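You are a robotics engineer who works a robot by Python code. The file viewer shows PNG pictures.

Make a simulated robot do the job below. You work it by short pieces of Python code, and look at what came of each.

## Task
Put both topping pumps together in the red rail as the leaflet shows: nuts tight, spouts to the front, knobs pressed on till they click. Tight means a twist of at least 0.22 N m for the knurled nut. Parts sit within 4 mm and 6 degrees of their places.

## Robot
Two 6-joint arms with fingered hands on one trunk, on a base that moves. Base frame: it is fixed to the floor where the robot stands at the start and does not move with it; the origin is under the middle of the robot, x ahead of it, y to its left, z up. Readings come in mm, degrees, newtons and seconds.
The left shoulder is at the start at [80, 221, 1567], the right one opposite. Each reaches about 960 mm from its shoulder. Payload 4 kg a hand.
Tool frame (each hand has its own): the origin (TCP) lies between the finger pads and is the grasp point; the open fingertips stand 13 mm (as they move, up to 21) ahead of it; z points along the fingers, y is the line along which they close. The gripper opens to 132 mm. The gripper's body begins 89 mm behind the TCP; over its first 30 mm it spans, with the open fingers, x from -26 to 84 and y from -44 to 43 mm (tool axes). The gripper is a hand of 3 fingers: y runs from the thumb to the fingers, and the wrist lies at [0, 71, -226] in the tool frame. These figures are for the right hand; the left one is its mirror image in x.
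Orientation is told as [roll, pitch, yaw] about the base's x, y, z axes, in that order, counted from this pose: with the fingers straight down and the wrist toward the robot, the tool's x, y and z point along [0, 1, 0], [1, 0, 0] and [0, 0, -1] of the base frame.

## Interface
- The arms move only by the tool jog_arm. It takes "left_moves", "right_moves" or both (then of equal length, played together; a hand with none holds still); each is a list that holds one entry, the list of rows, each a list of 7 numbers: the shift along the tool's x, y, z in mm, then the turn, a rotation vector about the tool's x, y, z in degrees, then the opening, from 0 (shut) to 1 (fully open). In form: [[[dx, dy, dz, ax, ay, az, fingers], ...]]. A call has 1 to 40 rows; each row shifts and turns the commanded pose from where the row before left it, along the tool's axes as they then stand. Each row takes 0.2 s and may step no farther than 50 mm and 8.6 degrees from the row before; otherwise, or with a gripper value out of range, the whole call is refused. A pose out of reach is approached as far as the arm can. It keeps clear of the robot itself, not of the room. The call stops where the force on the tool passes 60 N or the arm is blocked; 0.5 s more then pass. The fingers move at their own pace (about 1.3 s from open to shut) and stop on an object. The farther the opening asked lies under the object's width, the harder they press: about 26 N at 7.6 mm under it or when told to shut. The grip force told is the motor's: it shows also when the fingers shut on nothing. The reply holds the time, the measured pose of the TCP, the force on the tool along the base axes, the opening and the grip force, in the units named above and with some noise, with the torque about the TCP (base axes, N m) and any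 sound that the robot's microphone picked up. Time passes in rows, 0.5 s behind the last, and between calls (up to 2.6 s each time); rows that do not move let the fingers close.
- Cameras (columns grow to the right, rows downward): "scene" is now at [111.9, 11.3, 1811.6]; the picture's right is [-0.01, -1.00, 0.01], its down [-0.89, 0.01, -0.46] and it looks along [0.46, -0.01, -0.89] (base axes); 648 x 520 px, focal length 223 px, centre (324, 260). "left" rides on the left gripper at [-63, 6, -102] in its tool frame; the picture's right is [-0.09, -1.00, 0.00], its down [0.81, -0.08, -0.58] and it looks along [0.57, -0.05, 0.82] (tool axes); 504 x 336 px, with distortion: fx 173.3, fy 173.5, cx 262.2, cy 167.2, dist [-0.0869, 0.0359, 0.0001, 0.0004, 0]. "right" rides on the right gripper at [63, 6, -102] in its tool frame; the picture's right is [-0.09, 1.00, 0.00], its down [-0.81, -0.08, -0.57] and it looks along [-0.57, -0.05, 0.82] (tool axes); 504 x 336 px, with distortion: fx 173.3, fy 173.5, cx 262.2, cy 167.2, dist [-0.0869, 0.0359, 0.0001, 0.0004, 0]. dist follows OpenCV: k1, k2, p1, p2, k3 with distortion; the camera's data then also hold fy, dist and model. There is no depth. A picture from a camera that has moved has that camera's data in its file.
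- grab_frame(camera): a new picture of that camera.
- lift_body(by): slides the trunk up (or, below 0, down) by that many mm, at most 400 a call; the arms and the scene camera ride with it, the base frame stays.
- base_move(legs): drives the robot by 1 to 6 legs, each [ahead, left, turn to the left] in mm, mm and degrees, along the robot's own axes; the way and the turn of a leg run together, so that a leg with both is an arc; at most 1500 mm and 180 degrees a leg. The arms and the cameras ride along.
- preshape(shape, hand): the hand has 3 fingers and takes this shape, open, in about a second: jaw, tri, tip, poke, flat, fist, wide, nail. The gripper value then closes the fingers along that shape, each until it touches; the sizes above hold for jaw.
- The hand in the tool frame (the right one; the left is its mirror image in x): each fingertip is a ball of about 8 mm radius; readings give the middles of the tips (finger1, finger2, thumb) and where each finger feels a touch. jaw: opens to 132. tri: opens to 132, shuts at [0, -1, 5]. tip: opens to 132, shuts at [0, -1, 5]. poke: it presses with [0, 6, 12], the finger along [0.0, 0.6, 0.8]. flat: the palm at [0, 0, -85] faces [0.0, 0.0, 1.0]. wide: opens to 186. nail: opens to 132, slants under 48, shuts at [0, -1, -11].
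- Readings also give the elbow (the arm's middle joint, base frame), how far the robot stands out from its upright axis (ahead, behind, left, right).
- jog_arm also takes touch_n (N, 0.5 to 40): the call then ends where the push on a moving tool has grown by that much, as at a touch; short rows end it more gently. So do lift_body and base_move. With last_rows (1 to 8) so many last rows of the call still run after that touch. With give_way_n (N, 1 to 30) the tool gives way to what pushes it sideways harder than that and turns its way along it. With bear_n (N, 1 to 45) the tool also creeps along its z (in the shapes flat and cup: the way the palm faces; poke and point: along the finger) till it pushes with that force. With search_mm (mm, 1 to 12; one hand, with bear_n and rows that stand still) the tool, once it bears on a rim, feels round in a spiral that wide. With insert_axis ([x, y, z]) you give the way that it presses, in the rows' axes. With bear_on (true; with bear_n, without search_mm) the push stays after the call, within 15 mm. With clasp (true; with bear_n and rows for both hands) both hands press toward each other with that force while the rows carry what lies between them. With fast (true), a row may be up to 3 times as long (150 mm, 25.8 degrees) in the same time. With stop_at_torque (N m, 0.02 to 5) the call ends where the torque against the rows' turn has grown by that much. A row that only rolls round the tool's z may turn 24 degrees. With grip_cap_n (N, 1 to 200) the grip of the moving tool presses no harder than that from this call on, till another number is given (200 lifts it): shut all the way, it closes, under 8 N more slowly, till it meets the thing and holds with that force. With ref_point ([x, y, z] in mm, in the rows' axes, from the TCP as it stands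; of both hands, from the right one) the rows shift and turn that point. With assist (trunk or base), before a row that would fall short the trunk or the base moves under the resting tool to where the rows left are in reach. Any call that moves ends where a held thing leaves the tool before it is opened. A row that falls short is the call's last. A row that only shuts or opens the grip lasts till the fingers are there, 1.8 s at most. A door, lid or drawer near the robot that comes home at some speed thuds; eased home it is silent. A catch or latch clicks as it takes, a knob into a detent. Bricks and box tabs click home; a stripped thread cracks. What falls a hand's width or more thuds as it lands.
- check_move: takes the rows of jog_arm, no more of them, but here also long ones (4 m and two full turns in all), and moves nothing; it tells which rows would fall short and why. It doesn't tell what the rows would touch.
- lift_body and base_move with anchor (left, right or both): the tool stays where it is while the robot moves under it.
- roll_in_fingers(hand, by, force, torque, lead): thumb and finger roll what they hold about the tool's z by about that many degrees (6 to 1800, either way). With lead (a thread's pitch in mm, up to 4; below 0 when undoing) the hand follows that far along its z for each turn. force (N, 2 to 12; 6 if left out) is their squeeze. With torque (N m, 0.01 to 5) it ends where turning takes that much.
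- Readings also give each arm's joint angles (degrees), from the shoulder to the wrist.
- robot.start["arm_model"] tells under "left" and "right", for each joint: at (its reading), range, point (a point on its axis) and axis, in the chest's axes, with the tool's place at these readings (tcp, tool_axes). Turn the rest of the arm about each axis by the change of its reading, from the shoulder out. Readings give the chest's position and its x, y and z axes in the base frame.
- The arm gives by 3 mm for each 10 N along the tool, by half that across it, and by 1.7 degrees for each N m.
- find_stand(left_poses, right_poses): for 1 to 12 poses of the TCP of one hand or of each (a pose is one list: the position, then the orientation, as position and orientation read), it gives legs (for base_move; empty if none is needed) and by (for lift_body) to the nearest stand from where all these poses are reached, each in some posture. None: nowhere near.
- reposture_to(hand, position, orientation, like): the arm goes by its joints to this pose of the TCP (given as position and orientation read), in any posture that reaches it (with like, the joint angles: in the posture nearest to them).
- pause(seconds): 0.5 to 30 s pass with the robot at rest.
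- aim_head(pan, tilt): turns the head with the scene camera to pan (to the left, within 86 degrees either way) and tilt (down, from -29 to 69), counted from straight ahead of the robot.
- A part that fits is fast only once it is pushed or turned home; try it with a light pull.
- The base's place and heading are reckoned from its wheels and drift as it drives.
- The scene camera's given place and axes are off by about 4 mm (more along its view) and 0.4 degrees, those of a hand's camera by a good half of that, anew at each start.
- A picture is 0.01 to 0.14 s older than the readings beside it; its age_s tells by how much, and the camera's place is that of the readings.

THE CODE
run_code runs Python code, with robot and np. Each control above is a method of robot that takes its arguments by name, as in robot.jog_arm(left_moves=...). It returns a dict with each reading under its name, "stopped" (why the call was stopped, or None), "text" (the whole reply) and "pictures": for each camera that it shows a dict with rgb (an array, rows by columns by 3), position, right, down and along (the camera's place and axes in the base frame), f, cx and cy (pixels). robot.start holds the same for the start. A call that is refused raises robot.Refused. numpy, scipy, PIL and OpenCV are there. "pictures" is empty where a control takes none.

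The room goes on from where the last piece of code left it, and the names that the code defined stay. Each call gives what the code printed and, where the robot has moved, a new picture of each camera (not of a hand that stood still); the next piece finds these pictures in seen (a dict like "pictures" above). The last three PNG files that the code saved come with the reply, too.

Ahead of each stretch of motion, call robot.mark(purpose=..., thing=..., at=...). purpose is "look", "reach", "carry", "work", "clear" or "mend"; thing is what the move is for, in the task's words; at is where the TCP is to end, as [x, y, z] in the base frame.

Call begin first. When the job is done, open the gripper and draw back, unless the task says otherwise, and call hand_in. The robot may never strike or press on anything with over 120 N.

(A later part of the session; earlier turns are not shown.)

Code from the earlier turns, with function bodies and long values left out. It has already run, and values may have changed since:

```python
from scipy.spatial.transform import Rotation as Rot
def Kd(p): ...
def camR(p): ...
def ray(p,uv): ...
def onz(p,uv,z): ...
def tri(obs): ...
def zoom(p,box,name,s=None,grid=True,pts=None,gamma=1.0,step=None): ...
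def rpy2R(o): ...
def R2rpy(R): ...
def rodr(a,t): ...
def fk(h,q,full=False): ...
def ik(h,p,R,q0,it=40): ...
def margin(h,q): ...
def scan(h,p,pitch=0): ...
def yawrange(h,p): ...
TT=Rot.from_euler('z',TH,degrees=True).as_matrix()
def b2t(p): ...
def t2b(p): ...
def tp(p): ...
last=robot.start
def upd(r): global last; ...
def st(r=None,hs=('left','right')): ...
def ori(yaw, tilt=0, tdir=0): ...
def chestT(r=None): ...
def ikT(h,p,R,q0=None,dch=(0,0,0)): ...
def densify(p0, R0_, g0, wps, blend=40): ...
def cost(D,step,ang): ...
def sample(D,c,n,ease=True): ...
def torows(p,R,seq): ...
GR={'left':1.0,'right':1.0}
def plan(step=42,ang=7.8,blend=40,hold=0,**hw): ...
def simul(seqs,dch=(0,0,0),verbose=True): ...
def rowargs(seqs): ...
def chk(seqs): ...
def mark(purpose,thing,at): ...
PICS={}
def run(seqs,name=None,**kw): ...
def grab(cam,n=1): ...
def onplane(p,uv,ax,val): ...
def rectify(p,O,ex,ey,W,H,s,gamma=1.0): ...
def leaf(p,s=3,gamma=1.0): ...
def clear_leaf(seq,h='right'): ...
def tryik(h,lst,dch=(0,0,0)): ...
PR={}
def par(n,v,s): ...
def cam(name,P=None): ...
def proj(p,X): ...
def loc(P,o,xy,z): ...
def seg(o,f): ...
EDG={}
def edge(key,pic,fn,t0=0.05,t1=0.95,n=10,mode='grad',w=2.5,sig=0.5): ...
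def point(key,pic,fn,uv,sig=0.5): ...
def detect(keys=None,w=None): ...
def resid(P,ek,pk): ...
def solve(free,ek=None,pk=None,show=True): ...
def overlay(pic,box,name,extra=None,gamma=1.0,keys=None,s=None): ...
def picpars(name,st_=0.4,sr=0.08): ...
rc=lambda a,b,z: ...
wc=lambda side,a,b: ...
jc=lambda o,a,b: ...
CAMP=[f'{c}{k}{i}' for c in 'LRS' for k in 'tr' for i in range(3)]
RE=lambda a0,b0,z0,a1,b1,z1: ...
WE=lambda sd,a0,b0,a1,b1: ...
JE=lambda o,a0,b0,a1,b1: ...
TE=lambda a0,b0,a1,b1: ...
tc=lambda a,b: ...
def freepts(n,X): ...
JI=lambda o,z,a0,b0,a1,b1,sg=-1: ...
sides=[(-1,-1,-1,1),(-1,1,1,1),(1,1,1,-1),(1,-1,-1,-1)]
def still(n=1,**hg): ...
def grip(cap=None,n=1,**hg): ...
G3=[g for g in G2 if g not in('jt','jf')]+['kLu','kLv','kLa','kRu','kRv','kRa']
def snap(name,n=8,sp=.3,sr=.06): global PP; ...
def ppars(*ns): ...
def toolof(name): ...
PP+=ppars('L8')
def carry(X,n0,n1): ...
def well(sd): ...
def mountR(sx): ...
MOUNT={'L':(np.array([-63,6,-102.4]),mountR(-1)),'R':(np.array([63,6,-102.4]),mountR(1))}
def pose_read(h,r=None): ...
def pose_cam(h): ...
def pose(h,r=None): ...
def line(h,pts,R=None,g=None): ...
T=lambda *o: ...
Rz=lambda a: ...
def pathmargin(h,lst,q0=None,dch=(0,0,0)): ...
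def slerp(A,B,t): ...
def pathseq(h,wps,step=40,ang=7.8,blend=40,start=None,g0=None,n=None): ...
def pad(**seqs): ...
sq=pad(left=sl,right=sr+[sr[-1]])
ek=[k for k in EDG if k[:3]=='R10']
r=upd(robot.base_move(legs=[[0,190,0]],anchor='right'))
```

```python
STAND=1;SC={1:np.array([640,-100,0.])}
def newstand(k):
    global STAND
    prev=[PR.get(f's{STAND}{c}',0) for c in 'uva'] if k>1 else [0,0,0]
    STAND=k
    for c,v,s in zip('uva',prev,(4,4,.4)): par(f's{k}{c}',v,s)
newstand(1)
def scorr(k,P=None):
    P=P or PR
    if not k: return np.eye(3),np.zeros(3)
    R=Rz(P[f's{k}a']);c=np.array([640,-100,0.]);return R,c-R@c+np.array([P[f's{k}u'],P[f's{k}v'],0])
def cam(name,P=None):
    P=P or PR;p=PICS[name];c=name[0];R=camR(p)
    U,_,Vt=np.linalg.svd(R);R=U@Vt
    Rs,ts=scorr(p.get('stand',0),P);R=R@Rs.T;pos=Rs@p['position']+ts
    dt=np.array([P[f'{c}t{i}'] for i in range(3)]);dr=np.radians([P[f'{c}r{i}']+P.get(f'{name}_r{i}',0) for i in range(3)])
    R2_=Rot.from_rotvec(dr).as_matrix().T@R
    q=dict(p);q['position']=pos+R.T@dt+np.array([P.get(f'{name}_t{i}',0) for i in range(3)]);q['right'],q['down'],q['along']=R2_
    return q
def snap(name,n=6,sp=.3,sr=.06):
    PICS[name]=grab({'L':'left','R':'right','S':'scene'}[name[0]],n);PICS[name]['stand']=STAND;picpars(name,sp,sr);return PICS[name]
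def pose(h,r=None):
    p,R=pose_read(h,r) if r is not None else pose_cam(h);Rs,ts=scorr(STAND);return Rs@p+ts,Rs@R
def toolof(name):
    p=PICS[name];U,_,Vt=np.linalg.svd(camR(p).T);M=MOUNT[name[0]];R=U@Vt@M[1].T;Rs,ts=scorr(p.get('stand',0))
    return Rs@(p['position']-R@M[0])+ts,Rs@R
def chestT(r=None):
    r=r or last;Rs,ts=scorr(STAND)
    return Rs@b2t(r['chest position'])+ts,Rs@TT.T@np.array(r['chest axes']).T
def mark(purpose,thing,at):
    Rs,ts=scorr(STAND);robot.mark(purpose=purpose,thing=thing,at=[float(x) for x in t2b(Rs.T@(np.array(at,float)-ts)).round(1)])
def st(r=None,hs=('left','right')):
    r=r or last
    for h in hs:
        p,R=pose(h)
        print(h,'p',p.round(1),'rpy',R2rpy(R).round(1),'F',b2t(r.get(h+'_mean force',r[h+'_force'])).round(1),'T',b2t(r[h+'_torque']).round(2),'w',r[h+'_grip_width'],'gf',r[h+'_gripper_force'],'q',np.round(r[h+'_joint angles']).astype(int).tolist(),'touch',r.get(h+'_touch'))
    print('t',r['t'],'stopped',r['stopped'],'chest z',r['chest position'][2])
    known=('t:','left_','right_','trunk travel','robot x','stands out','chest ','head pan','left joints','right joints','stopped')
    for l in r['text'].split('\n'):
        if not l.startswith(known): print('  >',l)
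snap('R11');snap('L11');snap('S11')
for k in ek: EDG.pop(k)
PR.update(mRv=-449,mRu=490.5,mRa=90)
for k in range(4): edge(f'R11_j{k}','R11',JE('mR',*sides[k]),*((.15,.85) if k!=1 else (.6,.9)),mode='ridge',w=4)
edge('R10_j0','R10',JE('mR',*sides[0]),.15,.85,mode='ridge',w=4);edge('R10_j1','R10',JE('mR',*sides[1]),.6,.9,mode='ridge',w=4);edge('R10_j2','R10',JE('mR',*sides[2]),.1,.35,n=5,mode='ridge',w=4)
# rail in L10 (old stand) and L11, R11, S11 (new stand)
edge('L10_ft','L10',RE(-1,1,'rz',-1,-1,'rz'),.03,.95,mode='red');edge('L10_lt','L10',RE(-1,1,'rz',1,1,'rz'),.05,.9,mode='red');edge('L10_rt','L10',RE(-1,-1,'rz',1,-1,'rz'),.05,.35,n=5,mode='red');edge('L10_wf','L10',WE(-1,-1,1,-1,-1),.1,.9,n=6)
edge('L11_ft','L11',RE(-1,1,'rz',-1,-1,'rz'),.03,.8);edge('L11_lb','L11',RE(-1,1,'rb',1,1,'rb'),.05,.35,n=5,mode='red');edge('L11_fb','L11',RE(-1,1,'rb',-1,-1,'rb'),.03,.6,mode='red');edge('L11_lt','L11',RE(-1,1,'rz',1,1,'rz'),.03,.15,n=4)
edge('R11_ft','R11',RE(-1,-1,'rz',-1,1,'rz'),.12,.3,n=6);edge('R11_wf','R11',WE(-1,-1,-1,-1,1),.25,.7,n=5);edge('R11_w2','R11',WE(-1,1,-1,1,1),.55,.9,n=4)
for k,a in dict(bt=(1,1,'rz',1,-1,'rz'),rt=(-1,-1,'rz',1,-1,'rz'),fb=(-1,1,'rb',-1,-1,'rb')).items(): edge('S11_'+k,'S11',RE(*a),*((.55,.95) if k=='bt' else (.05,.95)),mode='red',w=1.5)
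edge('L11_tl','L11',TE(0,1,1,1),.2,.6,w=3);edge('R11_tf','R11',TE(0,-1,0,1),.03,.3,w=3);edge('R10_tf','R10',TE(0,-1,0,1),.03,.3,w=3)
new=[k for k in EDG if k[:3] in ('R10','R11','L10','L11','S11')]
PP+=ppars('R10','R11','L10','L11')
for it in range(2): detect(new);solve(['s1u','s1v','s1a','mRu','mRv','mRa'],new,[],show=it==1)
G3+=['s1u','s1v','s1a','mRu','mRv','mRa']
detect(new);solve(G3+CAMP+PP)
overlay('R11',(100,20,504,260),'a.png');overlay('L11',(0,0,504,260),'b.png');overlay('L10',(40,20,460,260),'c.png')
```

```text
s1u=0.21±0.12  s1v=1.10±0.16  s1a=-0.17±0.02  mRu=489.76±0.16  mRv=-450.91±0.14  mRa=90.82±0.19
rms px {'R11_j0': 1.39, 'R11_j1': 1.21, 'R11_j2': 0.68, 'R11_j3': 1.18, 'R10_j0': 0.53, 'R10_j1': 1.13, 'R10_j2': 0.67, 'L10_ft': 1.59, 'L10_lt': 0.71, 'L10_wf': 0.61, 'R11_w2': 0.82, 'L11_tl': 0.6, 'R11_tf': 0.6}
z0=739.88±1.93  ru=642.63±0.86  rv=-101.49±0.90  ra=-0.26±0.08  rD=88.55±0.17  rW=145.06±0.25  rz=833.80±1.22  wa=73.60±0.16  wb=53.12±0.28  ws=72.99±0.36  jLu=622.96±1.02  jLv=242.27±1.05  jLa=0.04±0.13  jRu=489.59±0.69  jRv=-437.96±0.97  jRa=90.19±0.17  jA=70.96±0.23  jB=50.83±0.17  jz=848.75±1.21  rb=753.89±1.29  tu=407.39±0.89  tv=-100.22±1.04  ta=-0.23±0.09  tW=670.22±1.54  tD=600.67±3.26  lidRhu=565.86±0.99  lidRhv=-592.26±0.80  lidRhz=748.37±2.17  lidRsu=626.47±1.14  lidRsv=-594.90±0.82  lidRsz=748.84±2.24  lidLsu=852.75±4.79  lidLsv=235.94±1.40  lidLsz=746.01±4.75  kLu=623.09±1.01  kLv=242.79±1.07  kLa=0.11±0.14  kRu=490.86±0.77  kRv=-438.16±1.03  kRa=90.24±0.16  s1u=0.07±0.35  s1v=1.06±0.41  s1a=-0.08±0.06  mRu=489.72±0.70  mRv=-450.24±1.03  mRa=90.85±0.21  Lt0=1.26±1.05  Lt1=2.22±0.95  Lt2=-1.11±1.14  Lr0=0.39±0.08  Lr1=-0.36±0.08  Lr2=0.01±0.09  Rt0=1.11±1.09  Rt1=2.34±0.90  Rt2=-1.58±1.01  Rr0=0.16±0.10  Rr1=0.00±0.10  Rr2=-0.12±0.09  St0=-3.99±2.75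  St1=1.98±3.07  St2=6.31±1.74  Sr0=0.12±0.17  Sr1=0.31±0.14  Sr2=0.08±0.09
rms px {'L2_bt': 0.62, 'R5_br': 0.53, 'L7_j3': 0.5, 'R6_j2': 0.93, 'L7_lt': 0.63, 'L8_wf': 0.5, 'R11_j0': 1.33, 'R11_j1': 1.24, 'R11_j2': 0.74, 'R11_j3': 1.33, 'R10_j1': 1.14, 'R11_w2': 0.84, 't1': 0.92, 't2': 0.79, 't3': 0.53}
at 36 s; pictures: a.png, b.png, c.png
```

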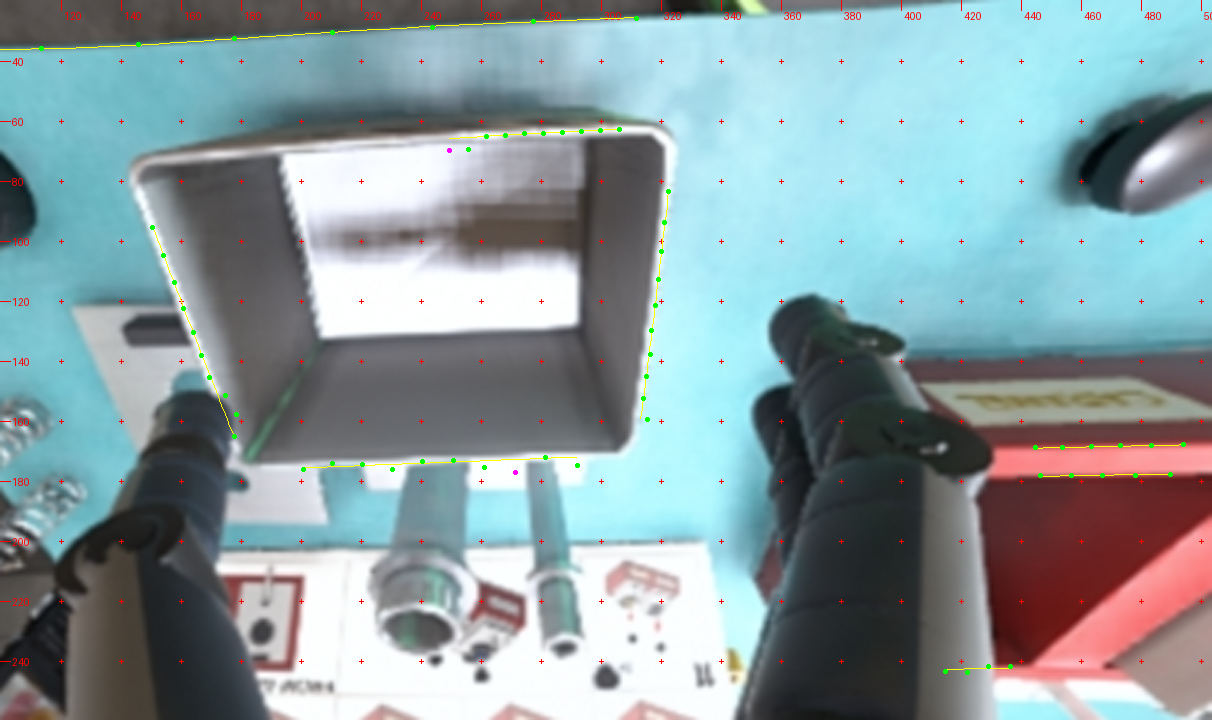

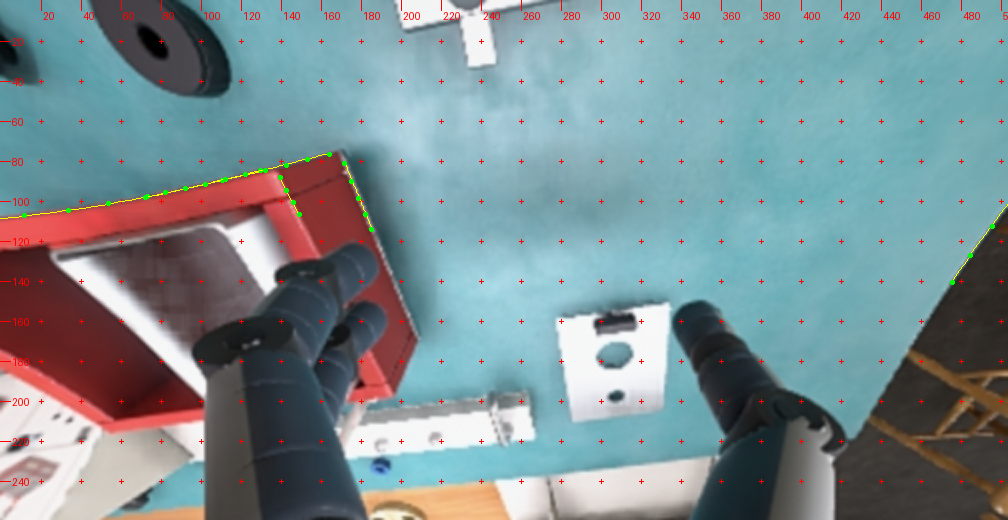

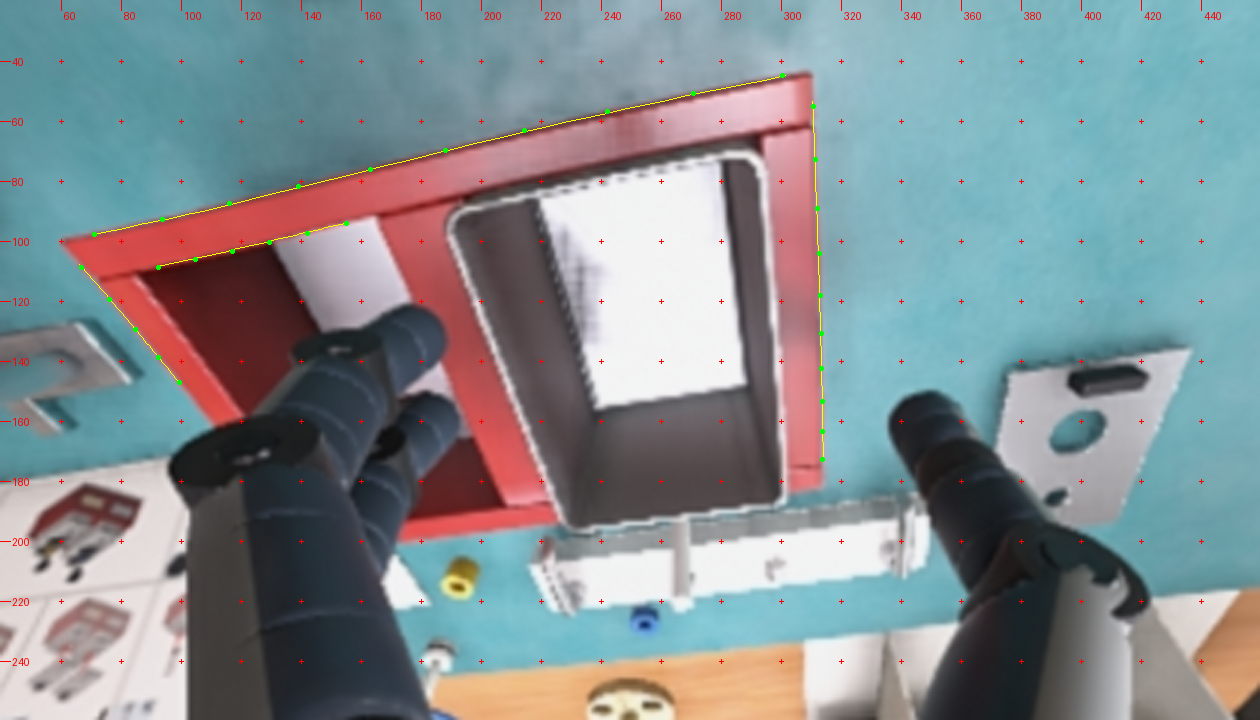

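```python
sr=pathseq('right',[([489.7,-450,890],ori(25),1),([489.7,-450.2,878],ori(0.8),1),([489.7,-450.2,848],ori(0.8),0.97)],blend=4)
sl=pathseq('left',[([479,160,925],ori(-192),0.55)],n=len(sr))
sq=pad(left=sl,right=sr);print(simul(sq))
mark('mend','right jar',[489.7,-450.2,848])
r=run(sq)
if not r['stopped']: r=grip(cap=20,right=0)
```

```text
left rows 14 min margin 13.9 at 13 [-28, -28, 0, 113, -14, -47, -158] max err 0.0 end [-28, -28, 0, 113, -14, -47, -158]
right rows 14 min margin 5.2 at 11 [40, 8, 0, 74, -28, -110, -46] max err 0.0 end [40, 10, 0, 65, -26, -105, -41]
True
left p [480.6 159.4 924.8] rpy [  0.3  -0.  168.1] F [-0.1 -0.2 -0.6] T [0.01 0.01 0.  ] w 72.2 gf 0.2 q [-31, -29, 0, 114, -17, -47, -153] touch None
right p [ 489.6 -447.9  848.1] rpy [-0.3  0.3  0.9] F [-0.1 -0.1 -0.6] T [ 0.    0.   -0.02] w 128.7 gf 0.0 q [42, 10, 0, 65, -26, -104, -42] touch None
t 40.5 stopped None chest z 1569.4
right p [ 489.2 -447.7  848. ] rpy [-0.3  0.3  0.9] F [ 0.2 -0.1  0.1] T [ 0.02  0.03 -0.01] w 101.2 gf 19.8 q [42, 10, 0, 65, -26, -104, -42] touch [[11.7, 51.5, 5.5], [-11.2, 50.6, 6.9], [-0.4, -52.2, 1.8]]
t 42.3 stopped None chest z 1569.4
right tips [[12.0, 56.5, 4.5], [-12.2, 57.2, 6.4], [-0.4, -59.8, 5.5]]
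at 42 s; pictures: scene, right, left
```

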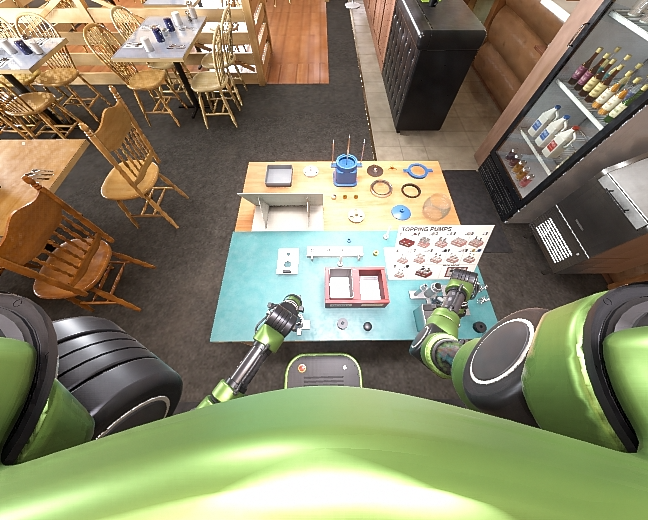

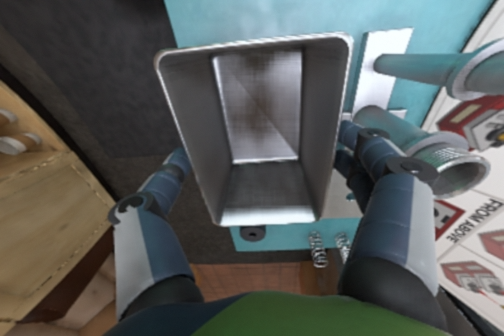

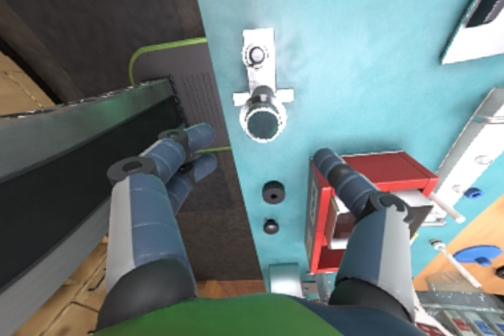

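```python
snap('R12');snap('L12')
for k in 'uva': par('nR'+k,PR['mR'+k],20)
for k in range(4): edge(f'R12_j{k}','R12',JE('nR',*sides[k]),.15,.85,mode='ridge',w=4)
ek=[k for k in EDG if k[:3]=='R12']
for it in range(2): detect(ek);solve(['nRu','nRv','nRa'],ek,[],show=it==1)
overlay('R12',(120,10,504,280),'a.png')
pr,Rr=pose('right')
Rt=Rz(PR['ra']+180-PR['nRa'])@Rr;off=Rz(PR['ra']+180-PR['nRa'])@(np.array([PR['nRu'],PR['nRv'],pr[2]])-pr)
tg=well(-1)-off;print(off,tg,R2rpy(Rt))
sr=pathseq('right',[(pr+[0,3,30],Rz(3)@Rr,0),([497,-395,925],Rz(27)@Rr,0),([560,-260,966],Rz(70)@Rr,0),([*tg[:2],964],Rt,0),([*tg[:2],950],Rt,0)],step=36,blend=30)
sq=pad(right=sr+[sr[-1]]*2)
if simul(sq) and np.linalg.norm(off)<6:
    mark('carry','right jar',[*tg[:2],862]);r=run(sq)
```

```text
nRu=489.11±0.11  nRv=-448.50±0.14  nRa=90.37±0.20
rms px {'R12_j0': 0.6, 'R12_j2': 1.66, 'R12_j3': 1.73}
[ 0.78 -0.1   0.  ] [ 641.51 -174.38  833.8 ] [-0.27  0.32 90.25]
right rows 17 min margin 4.6 at 2 [34, 3, 0, 84, -33, -110, -55] max err 0.0 end [-10, 5, 0, 89, -41, -99, -84]
right p [ 642.  -175.5  953.1] rpy [-0.5  0.2 90.4] F [ 0.4  0.1 -4.1] T [-0.01  0.03  0.03] w 98.7 gf 19.3 q [-9, 2, 0, 93, -40, -98, -86] touch [[12.3, 50.8, 5.3], [-10.5, 50.2, 6.4], [0.3, -53.4, 2.2]]
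t 45.8 stopped None chest z 1568.5
at 46 s; pictures: scene, right, a.png
```

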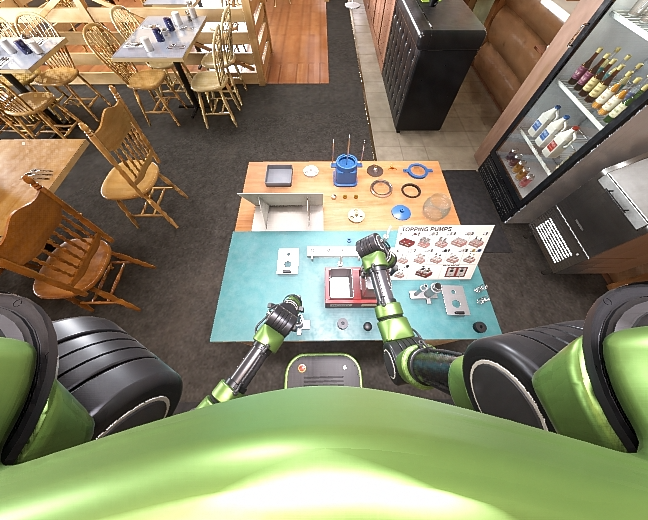

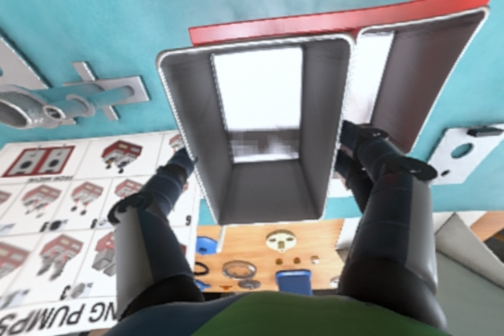

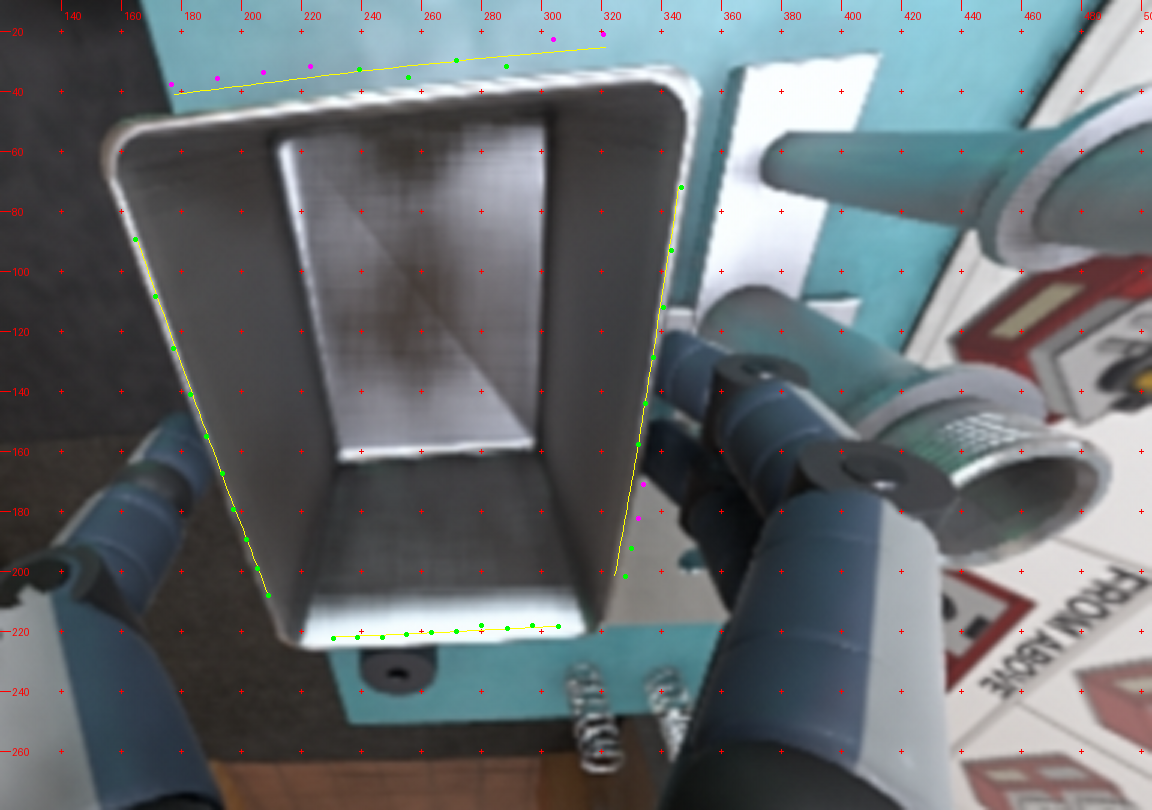

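```python
snap('R13');snap('L13');snap('S13')
PR['nRv']=-453.5
edge('R12_j0','R12',JE('nR',*sides[0]),.15,.85,mode='up',w=4);EDG.pop('R12_j0')
edge('R12_j2','R12',JE('nR',*sides[2]),.15,.85,mode='ridge',w=5);edge('R12_j3','R12',JE('nR',*sides[3]),.1,.45,n=6,mode='ridge',w=4)
ek=[k for k in EDG if k[:3]=='R12']
for it in range(2): detect(ek);solve(['nRu','nRv','nRa'],ek,[],show=it==1)
X=carry([[PR['nRu'],PR['nRv'],PR['jz']]],'R12','R13')[0]
for k,v in zip('uvaz',[X[0],X[1],180,X[2]]): par('oR'+k,v,3 if k=='z' else 20)
JEz=lambda o,a0,b0,a1,b1:seg(o,lambda P:([a0*P['jA'],b0*P['jB'],P[o+'z']],[a1*P['jA'],b1*P['jB'],P[o+'z']]))
for k in range(4): edge(f'R13_j{k}','R13',JEz('oR',*sides[k]),.15,.85,mode='ridge',w=4)
for k,v in zip('uvaz',[642.5,-29,0,863]): par('JL'+k,v,5)
for k in range(4): edge(f'L10_J{k}','L10',JEz('JL',*sides[k]),.15,.85,mode='ridge',w=3)
edge('R13_J0','R13',JEz('JL',*sides[0]),.15,.85,mode='ridge',w=3);edge('R13_J1','R13',JEz('JL',*sides[1]),.15,.7,mode='ridge',w=3)
edge('R13_ft','R13',RE(-1,-1,'rz',-1,1,'rz'),.03,.8,mode='red');edge('R13_rt','R13',RE(-1,-1,'rz',1,-1,'rz'),.01,.07,n=3,mode='red')
new=[k for k in EDG if k[:3] in ('R12','R13') or k[:5]=='L10_J']
G3+=['nRu','nRv','nRa']+['oR'+k for k in 'uvaz']+['JL'+k for k in 'uvaz'];PP+=ppars('R12','R13')
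for it in range(2): detect(new);solve(G3+CAMP+PP,show=it==1)
overlay('R13',(120,0,504,280),'a.png');overlay('R12',(120,10,504,280),'b.png')
print(carry([[PR['nRu'],PR['nRv'],PR['jz']],[PR['nRu'],PR['nRv'],742]],'R12','R13'),well(-1),pose('right')[0])
```

```text
nRu=489.15±0.11  nRv=-452.40±0.07  nRa=90.27±0.14
rms px {'R12_j3': 0.61}
z0=740.01±1.84  ru=642.22±0.74  rv=-101.57±0.87  ra=-0.26±0.07  rD=88.52±0.16  rW=144.95±0.21  rz=833.92±1.07  wa=73.56±0.16  wb=53.08±0.28  ws=72.95±0.35  jLu=622.47±0.87  jLv=242.00±0.98  jLa=0.05±0.13  jRu=489.57±0.67  jRv=-437.99±0.92  jRa=90.24±0.16  jA=70.90±0.20  jB=50.79±0.15  jz=848.96±1.07  rb=754.02±1.12  tu=407.13±0.82  tv=-100.46±0.97  ta=-0.18±0.08  tW=669.97±1.50  tD=600.85±3.21  lidRhu=565.84±0.96  lidRhv=-592.20±0.79  lidRhz=748.47±2.10  lidRsu=626.41±1.10  lidRsv=-594.79±0.81  lidRsz=748.90±2.17  lidLsu=851.94±4.72  lidLsv=235.74±1.35  lidLsz=746.44±4.69  kLu=622.61±0.87  kLv=242.52±1.00  kLa=0.12±0.13  kRu=490.96±0.74  kRv=-438.19±0.96  kRa=90.29±0.15  s1u=0.28±0.33  s1v=0.80±0.37  s1a=-0.11±0.06  mRu=489.76±0.67  mRv=-450.38±0.94  mRa=90.89±0.20  nRu=489.24±1.06  nRv=-452.68±0.79  nRa=90.41±0.17  oRu=647.83±0.73  oRv=-174.88±0.94  oRa=179.72±0.16  oRz=954.82±1.10  JLu=641.99±0.77  JLv=-30.09±0.91  JLa=-0.29±0.17  JLz=863.16±1.12  Lt0=0.98±0.99  Lt1=1.88±0.87  Lt2=-1.42±1.00  Lr0=0.39±0.07  Lr1=-0.34±0.08  Lr2=0.01±0.08  Rt0=1.02±1.00  Rt1=2.52±0.83  Rt2=-1.47±0.92  Rr0=0.20±0.08  Rr1=0.03±0.09  Rr2=-0.17±0.07  St0=-3.54±2.74  St1=1.91±3.07  St2=6.69±1.67  Sr0=0.09±0.17  Sr1=0.28±0.14  Sr2=0.07±0.09
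rms px {'L2_bt': 0.62, 'R5_br': 0.55, 'L7_j3': 0.51, 'R6_j2': 0.93, 'L7_lt': 0.63, 'L8_wf': 0.5, 'R11_j0': 1.34, 'R11_j1': 1.24, 'R11_j2': 0.73, 'R11_j3': 1.31, 'R10_j1': 1.14, 'R11_w2': 0.83, 'R13_j1': 1.27, 'R13_j3': 0.6, 't1': 0.9, 't2': 0.78, 't3': 0.57}
[[ 647.22 -175.92  954.57]
 [ 647.6  -175.67  847.6 ]] [ 641.9  -174.51  833.92] [ 642.22 -175.73  953.12]
at 46 s; pictures: a.png, b.png
```

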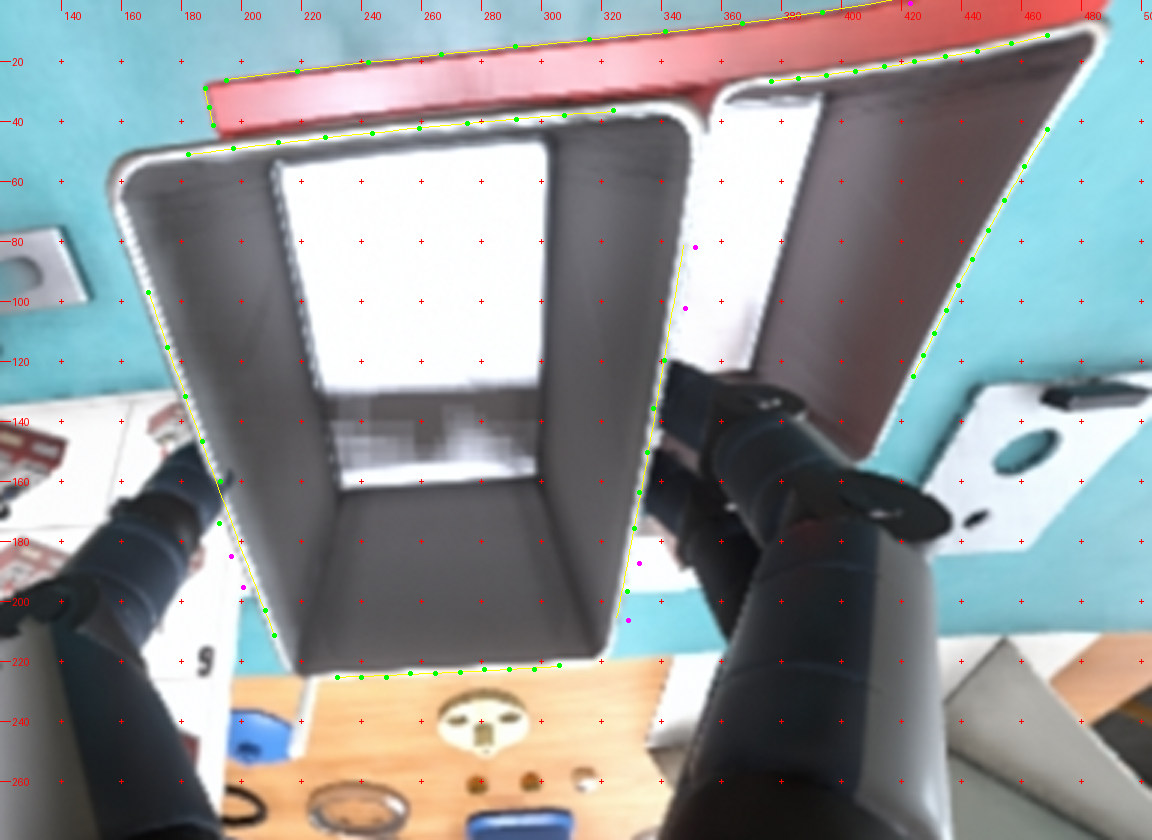

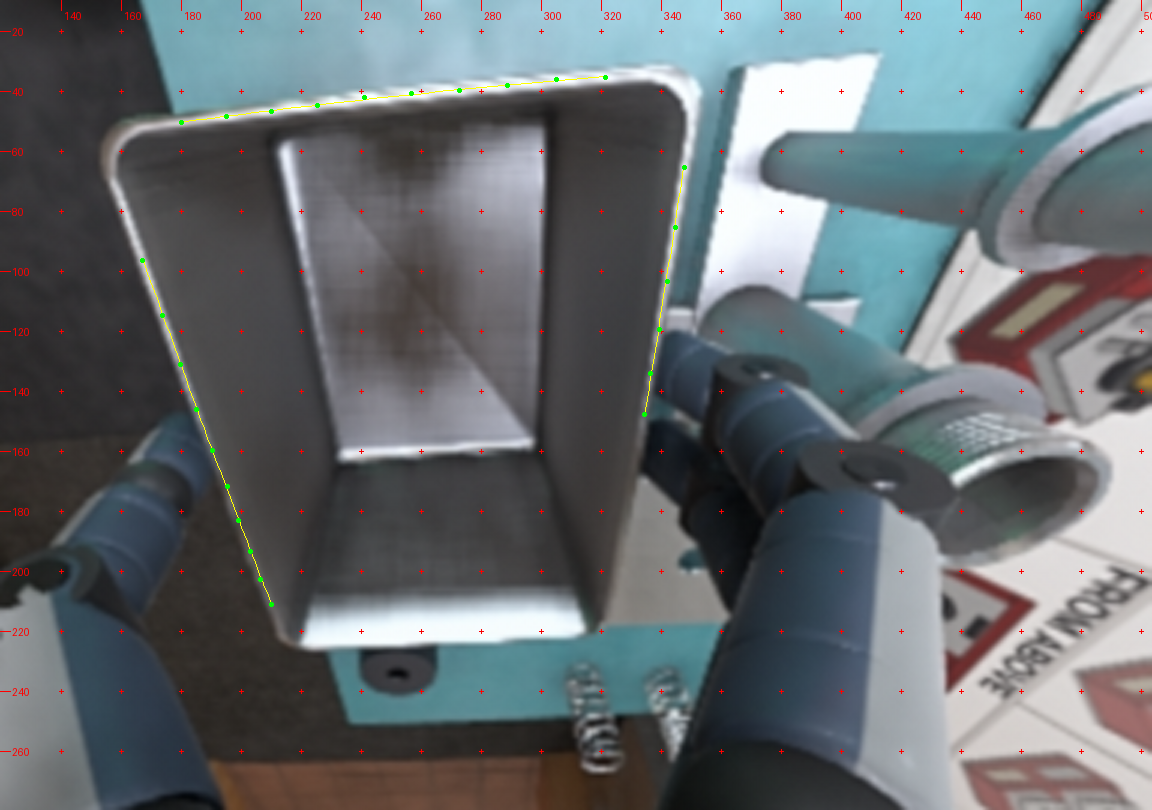

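```python
p,R=pose('right');xy=p[:2]+[-5.0,0.5]
sq=line('right',[([*xy,947],3.5),([*xy,932],4),([*xy,868],16),([*xy,856],1.6)])
mark('carry','right jar',[*xy,861.5])
r=run(sq,touch_n=6)
```

```text
right p [ 637.2 -176.5  940.7] rpy [-0.5  0.3 90.2] F [ 0.2 -0.4 -3.3] T [-0.03 -0.02  0.  ] w 97.5 gf 19.2 q [-9, 2, 0, 91, -40, -97, -84] touch [[12.1, 50.7, 5.4], [-10.7, 50.7, 6.0], [-0.8, -52.9, 2.0]]
t 47.8 stopped stopped in row 7 (right hand): the force on the tool changed by as much as was asked; the commanded pose now lies on the row's line, as far along as the tool got chest z 1567.6
at 48 s; pictures: scene, right
```

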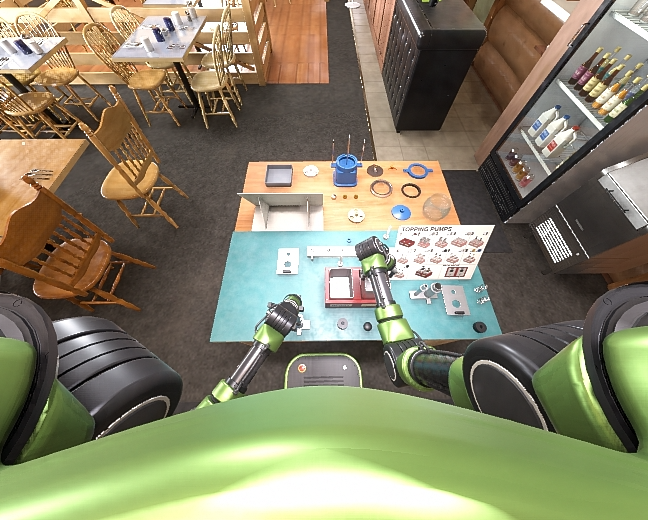

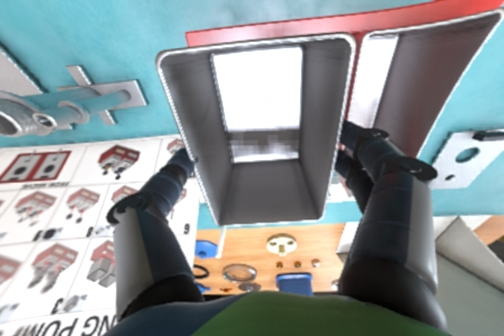

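```python
snap('R14');snap('L14');snap('S14')
X=carry([[PR['oRu'],PR['oRv'],PR['oRz']]],'R13','R14')[0]
for k,v in zip('uvaz',[X[0],X[1],180,X[2]]): par('pR'+k,v,3 if k=='z' else 20)
for k in range(4): edge(f'R14_j{k}','R14',JEz('pR',*sides[k]),*((.15,.85) if k in (0,2) else (.25,.6) if k==1 else (.45,.85)),mode='ridge',w=3)
edge('R14_ft','R14',RE(-1,-1,'rz',-1,1,'rz'),.03,.7,mode='red');edge('R14_rt','R14',RE(-1,-1,'rz',1,-1,'rz'),.01,.06,n=3,mode='red')
edge('R14_J0','R14',JEz('JL',*sides[0]),.15,.85,mode='ridge',w=3);edge('R14_J1','R14',JEz('JL',*sides[1]),.15,.7,mode='ridge',w=3)
new=[k for k in EDG if k[:3]=='R14']
for it in range(2): detect(new);solve(['pR'+k for k in 'uvaz']+ppars('R14'),new,[],show=it==1)
print([round(PR[k],2) for k in ppars('R14')],well(-1))
overlay('R14',(120,0,504,280),'a.png');zoom(PICS['L14'],(290,190,420,300),'b.png');zoom(PICS['L14'],(380,200,504,336),'c.png')
```

```text
pRu=643.24±0.14  pRv=-174.78±0.22  pRa=179.55±0.16  pRz=942.72±0.27
rms px {'R14_j1': 0.57}
[0.49, 0.34, 0.35, -0.07, 0.09, 0.06] [ 641.9  -174.51  833.92]
at 48 s; pictures: a.png, b.png, c.png
```

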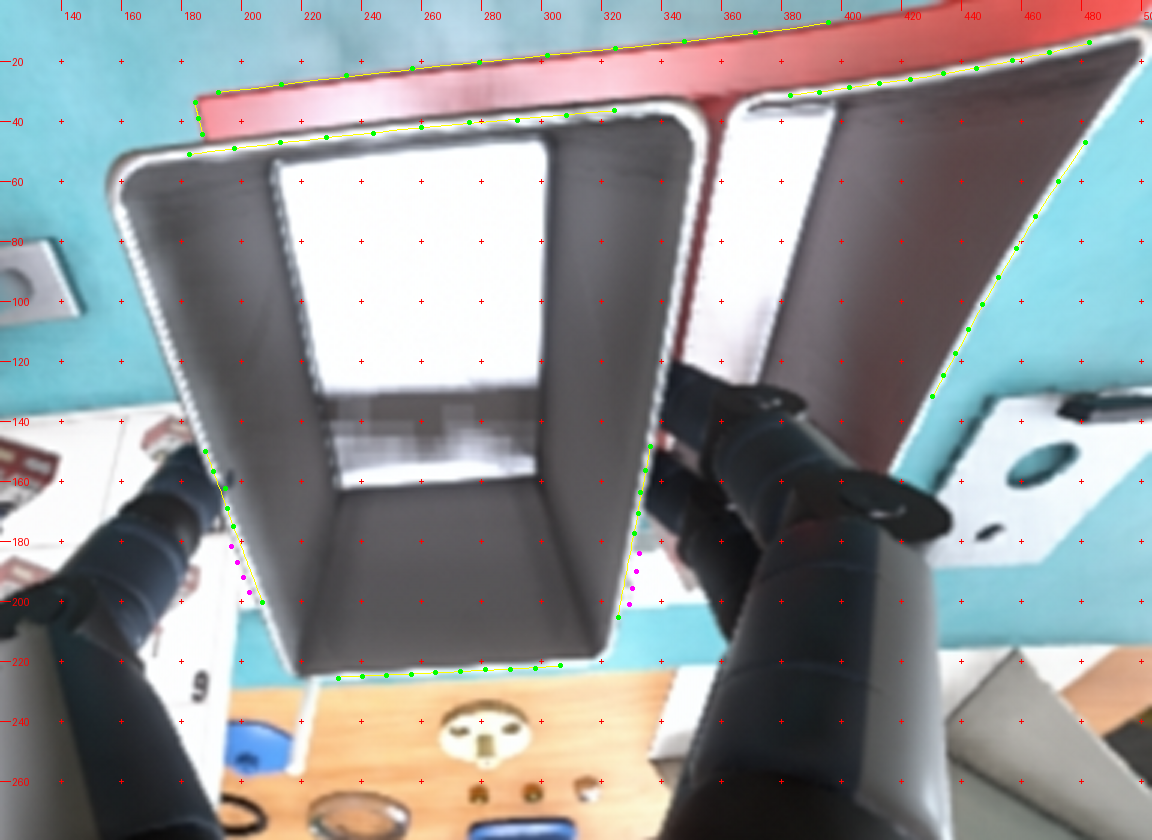

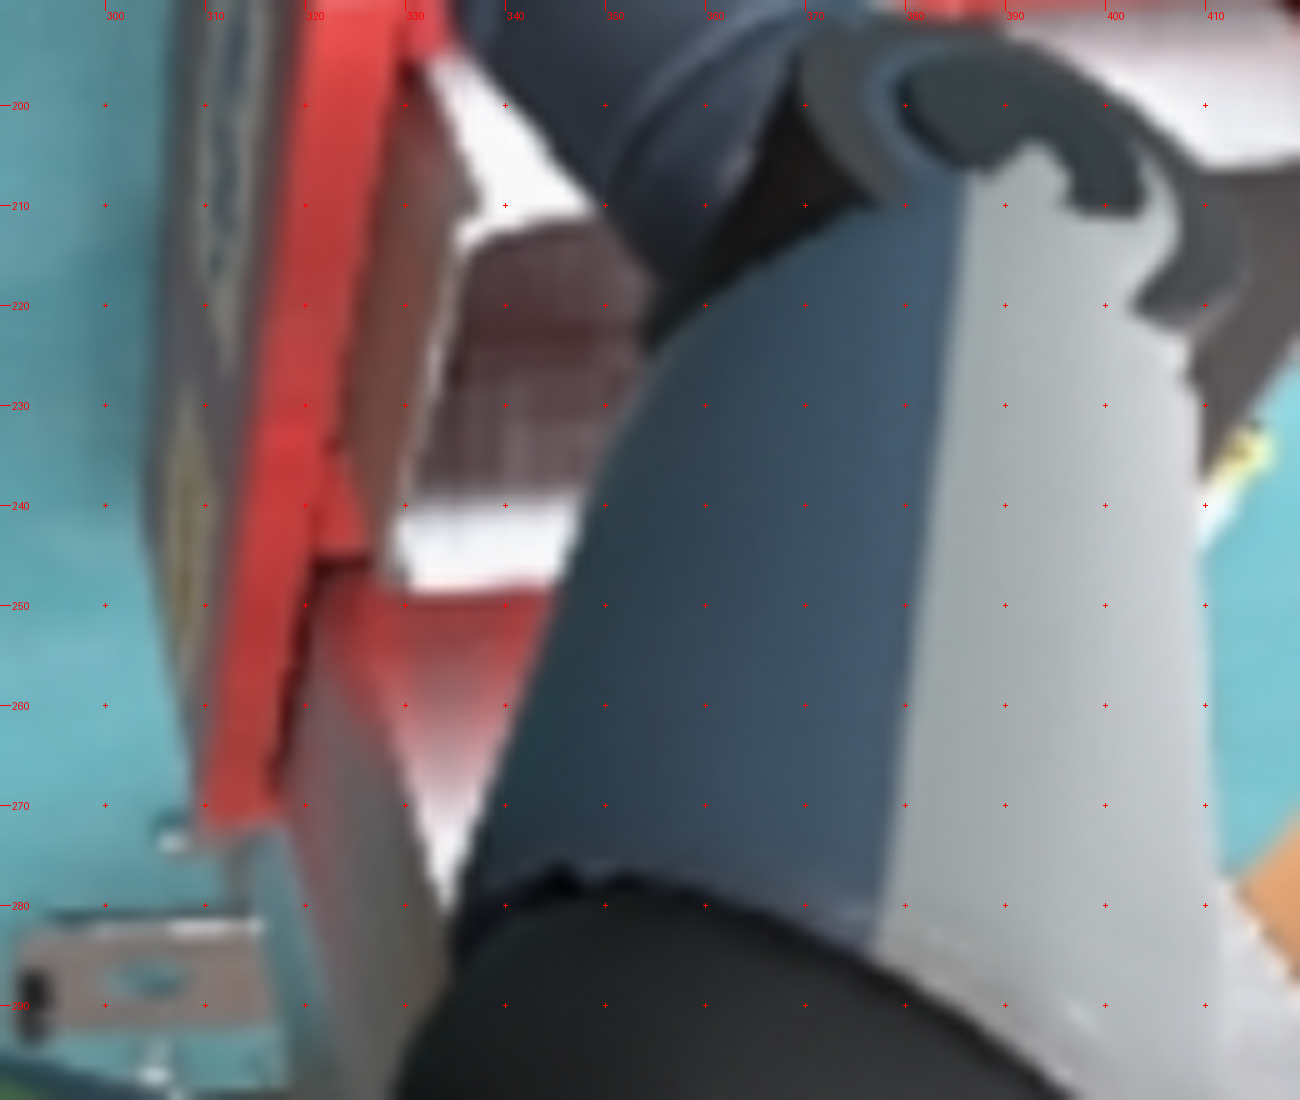

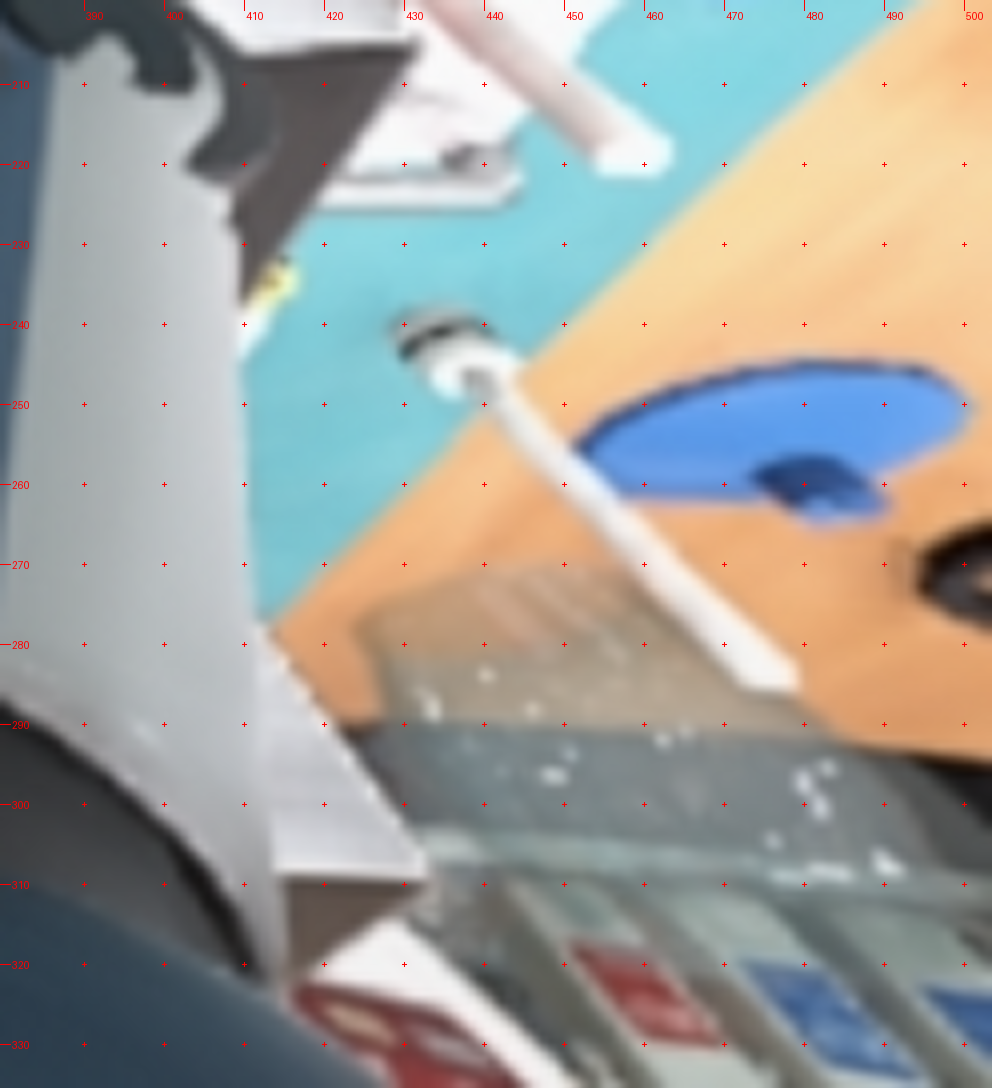

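```python
p,R=pose('right');xy=p[:2]+[-1.4,1.6]
sq=line('right',[([*xy,941.5],3),([*xy,941.4],3),([*xy,934],2),([*xy,868],16),([*xy,856],1.6)],R=Rz(0.15)@R)
r=run(sq,touch_n=7)
```

```text
right p [ 637.3 -174.   862.5] rpy [-0.6  0.  90.2] F [ 1.8  0.4 -2.2] T [0.08 0.02 0.06] w 97.5 gf 19.5 q [-9, 4, 0, 75, -40, -87, -75] touch [[12.6, 50.6, 5.1], [-11.4, 50.9, 5.1], [0.4, -53.3, 1.5]]
t 54.0 stopped stopped in row 19 (right hand): the force on the tool changed by as much as was asked; the commanded pose now lies on the row's line, as far along as the tool got chest z 1567.9
at 54 s; pictures: scene, right
```

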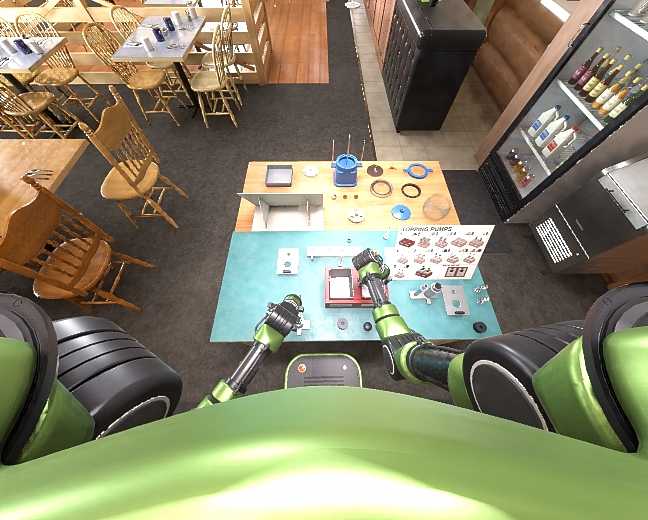

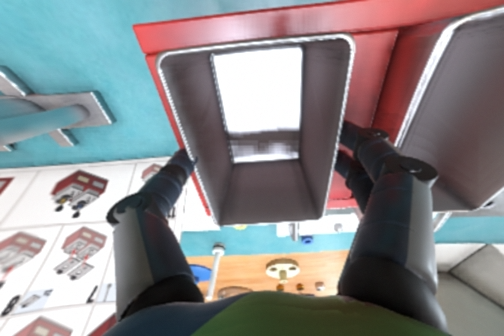

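```python
snap('R15');snap('L15')
zoom(PICS['L12'],(215,15,315,155),'a.png');zoom(PICS['R13'],(0,20,170,150),'b.png');zoom(PICS['R12'],(330,10,504,220),'c.png')
for uv in [(242.5,29),(273.5,28),(233,93.5),(234,106),(294,89),(294,101.5)]: print(onz(cam('L12'),uv,748))
print(onz(cam('L12'),(262.5,124),865),onz(cam('L12'),(256.5,54.5),875))
```

```text
[464.42 248.66 748.  ]
[504.78 244.93 748.  ]
[435.75 170.01 748.  ]
[433.45 150.85 748.  ]
[529.59 165.84 748.  ]
[529.19 147.   748.  ]
[481.05 159.64 865.  ] [483.39 219.48 875.  ]
at 54 s; pictures: a.png, b.png, c.png
```

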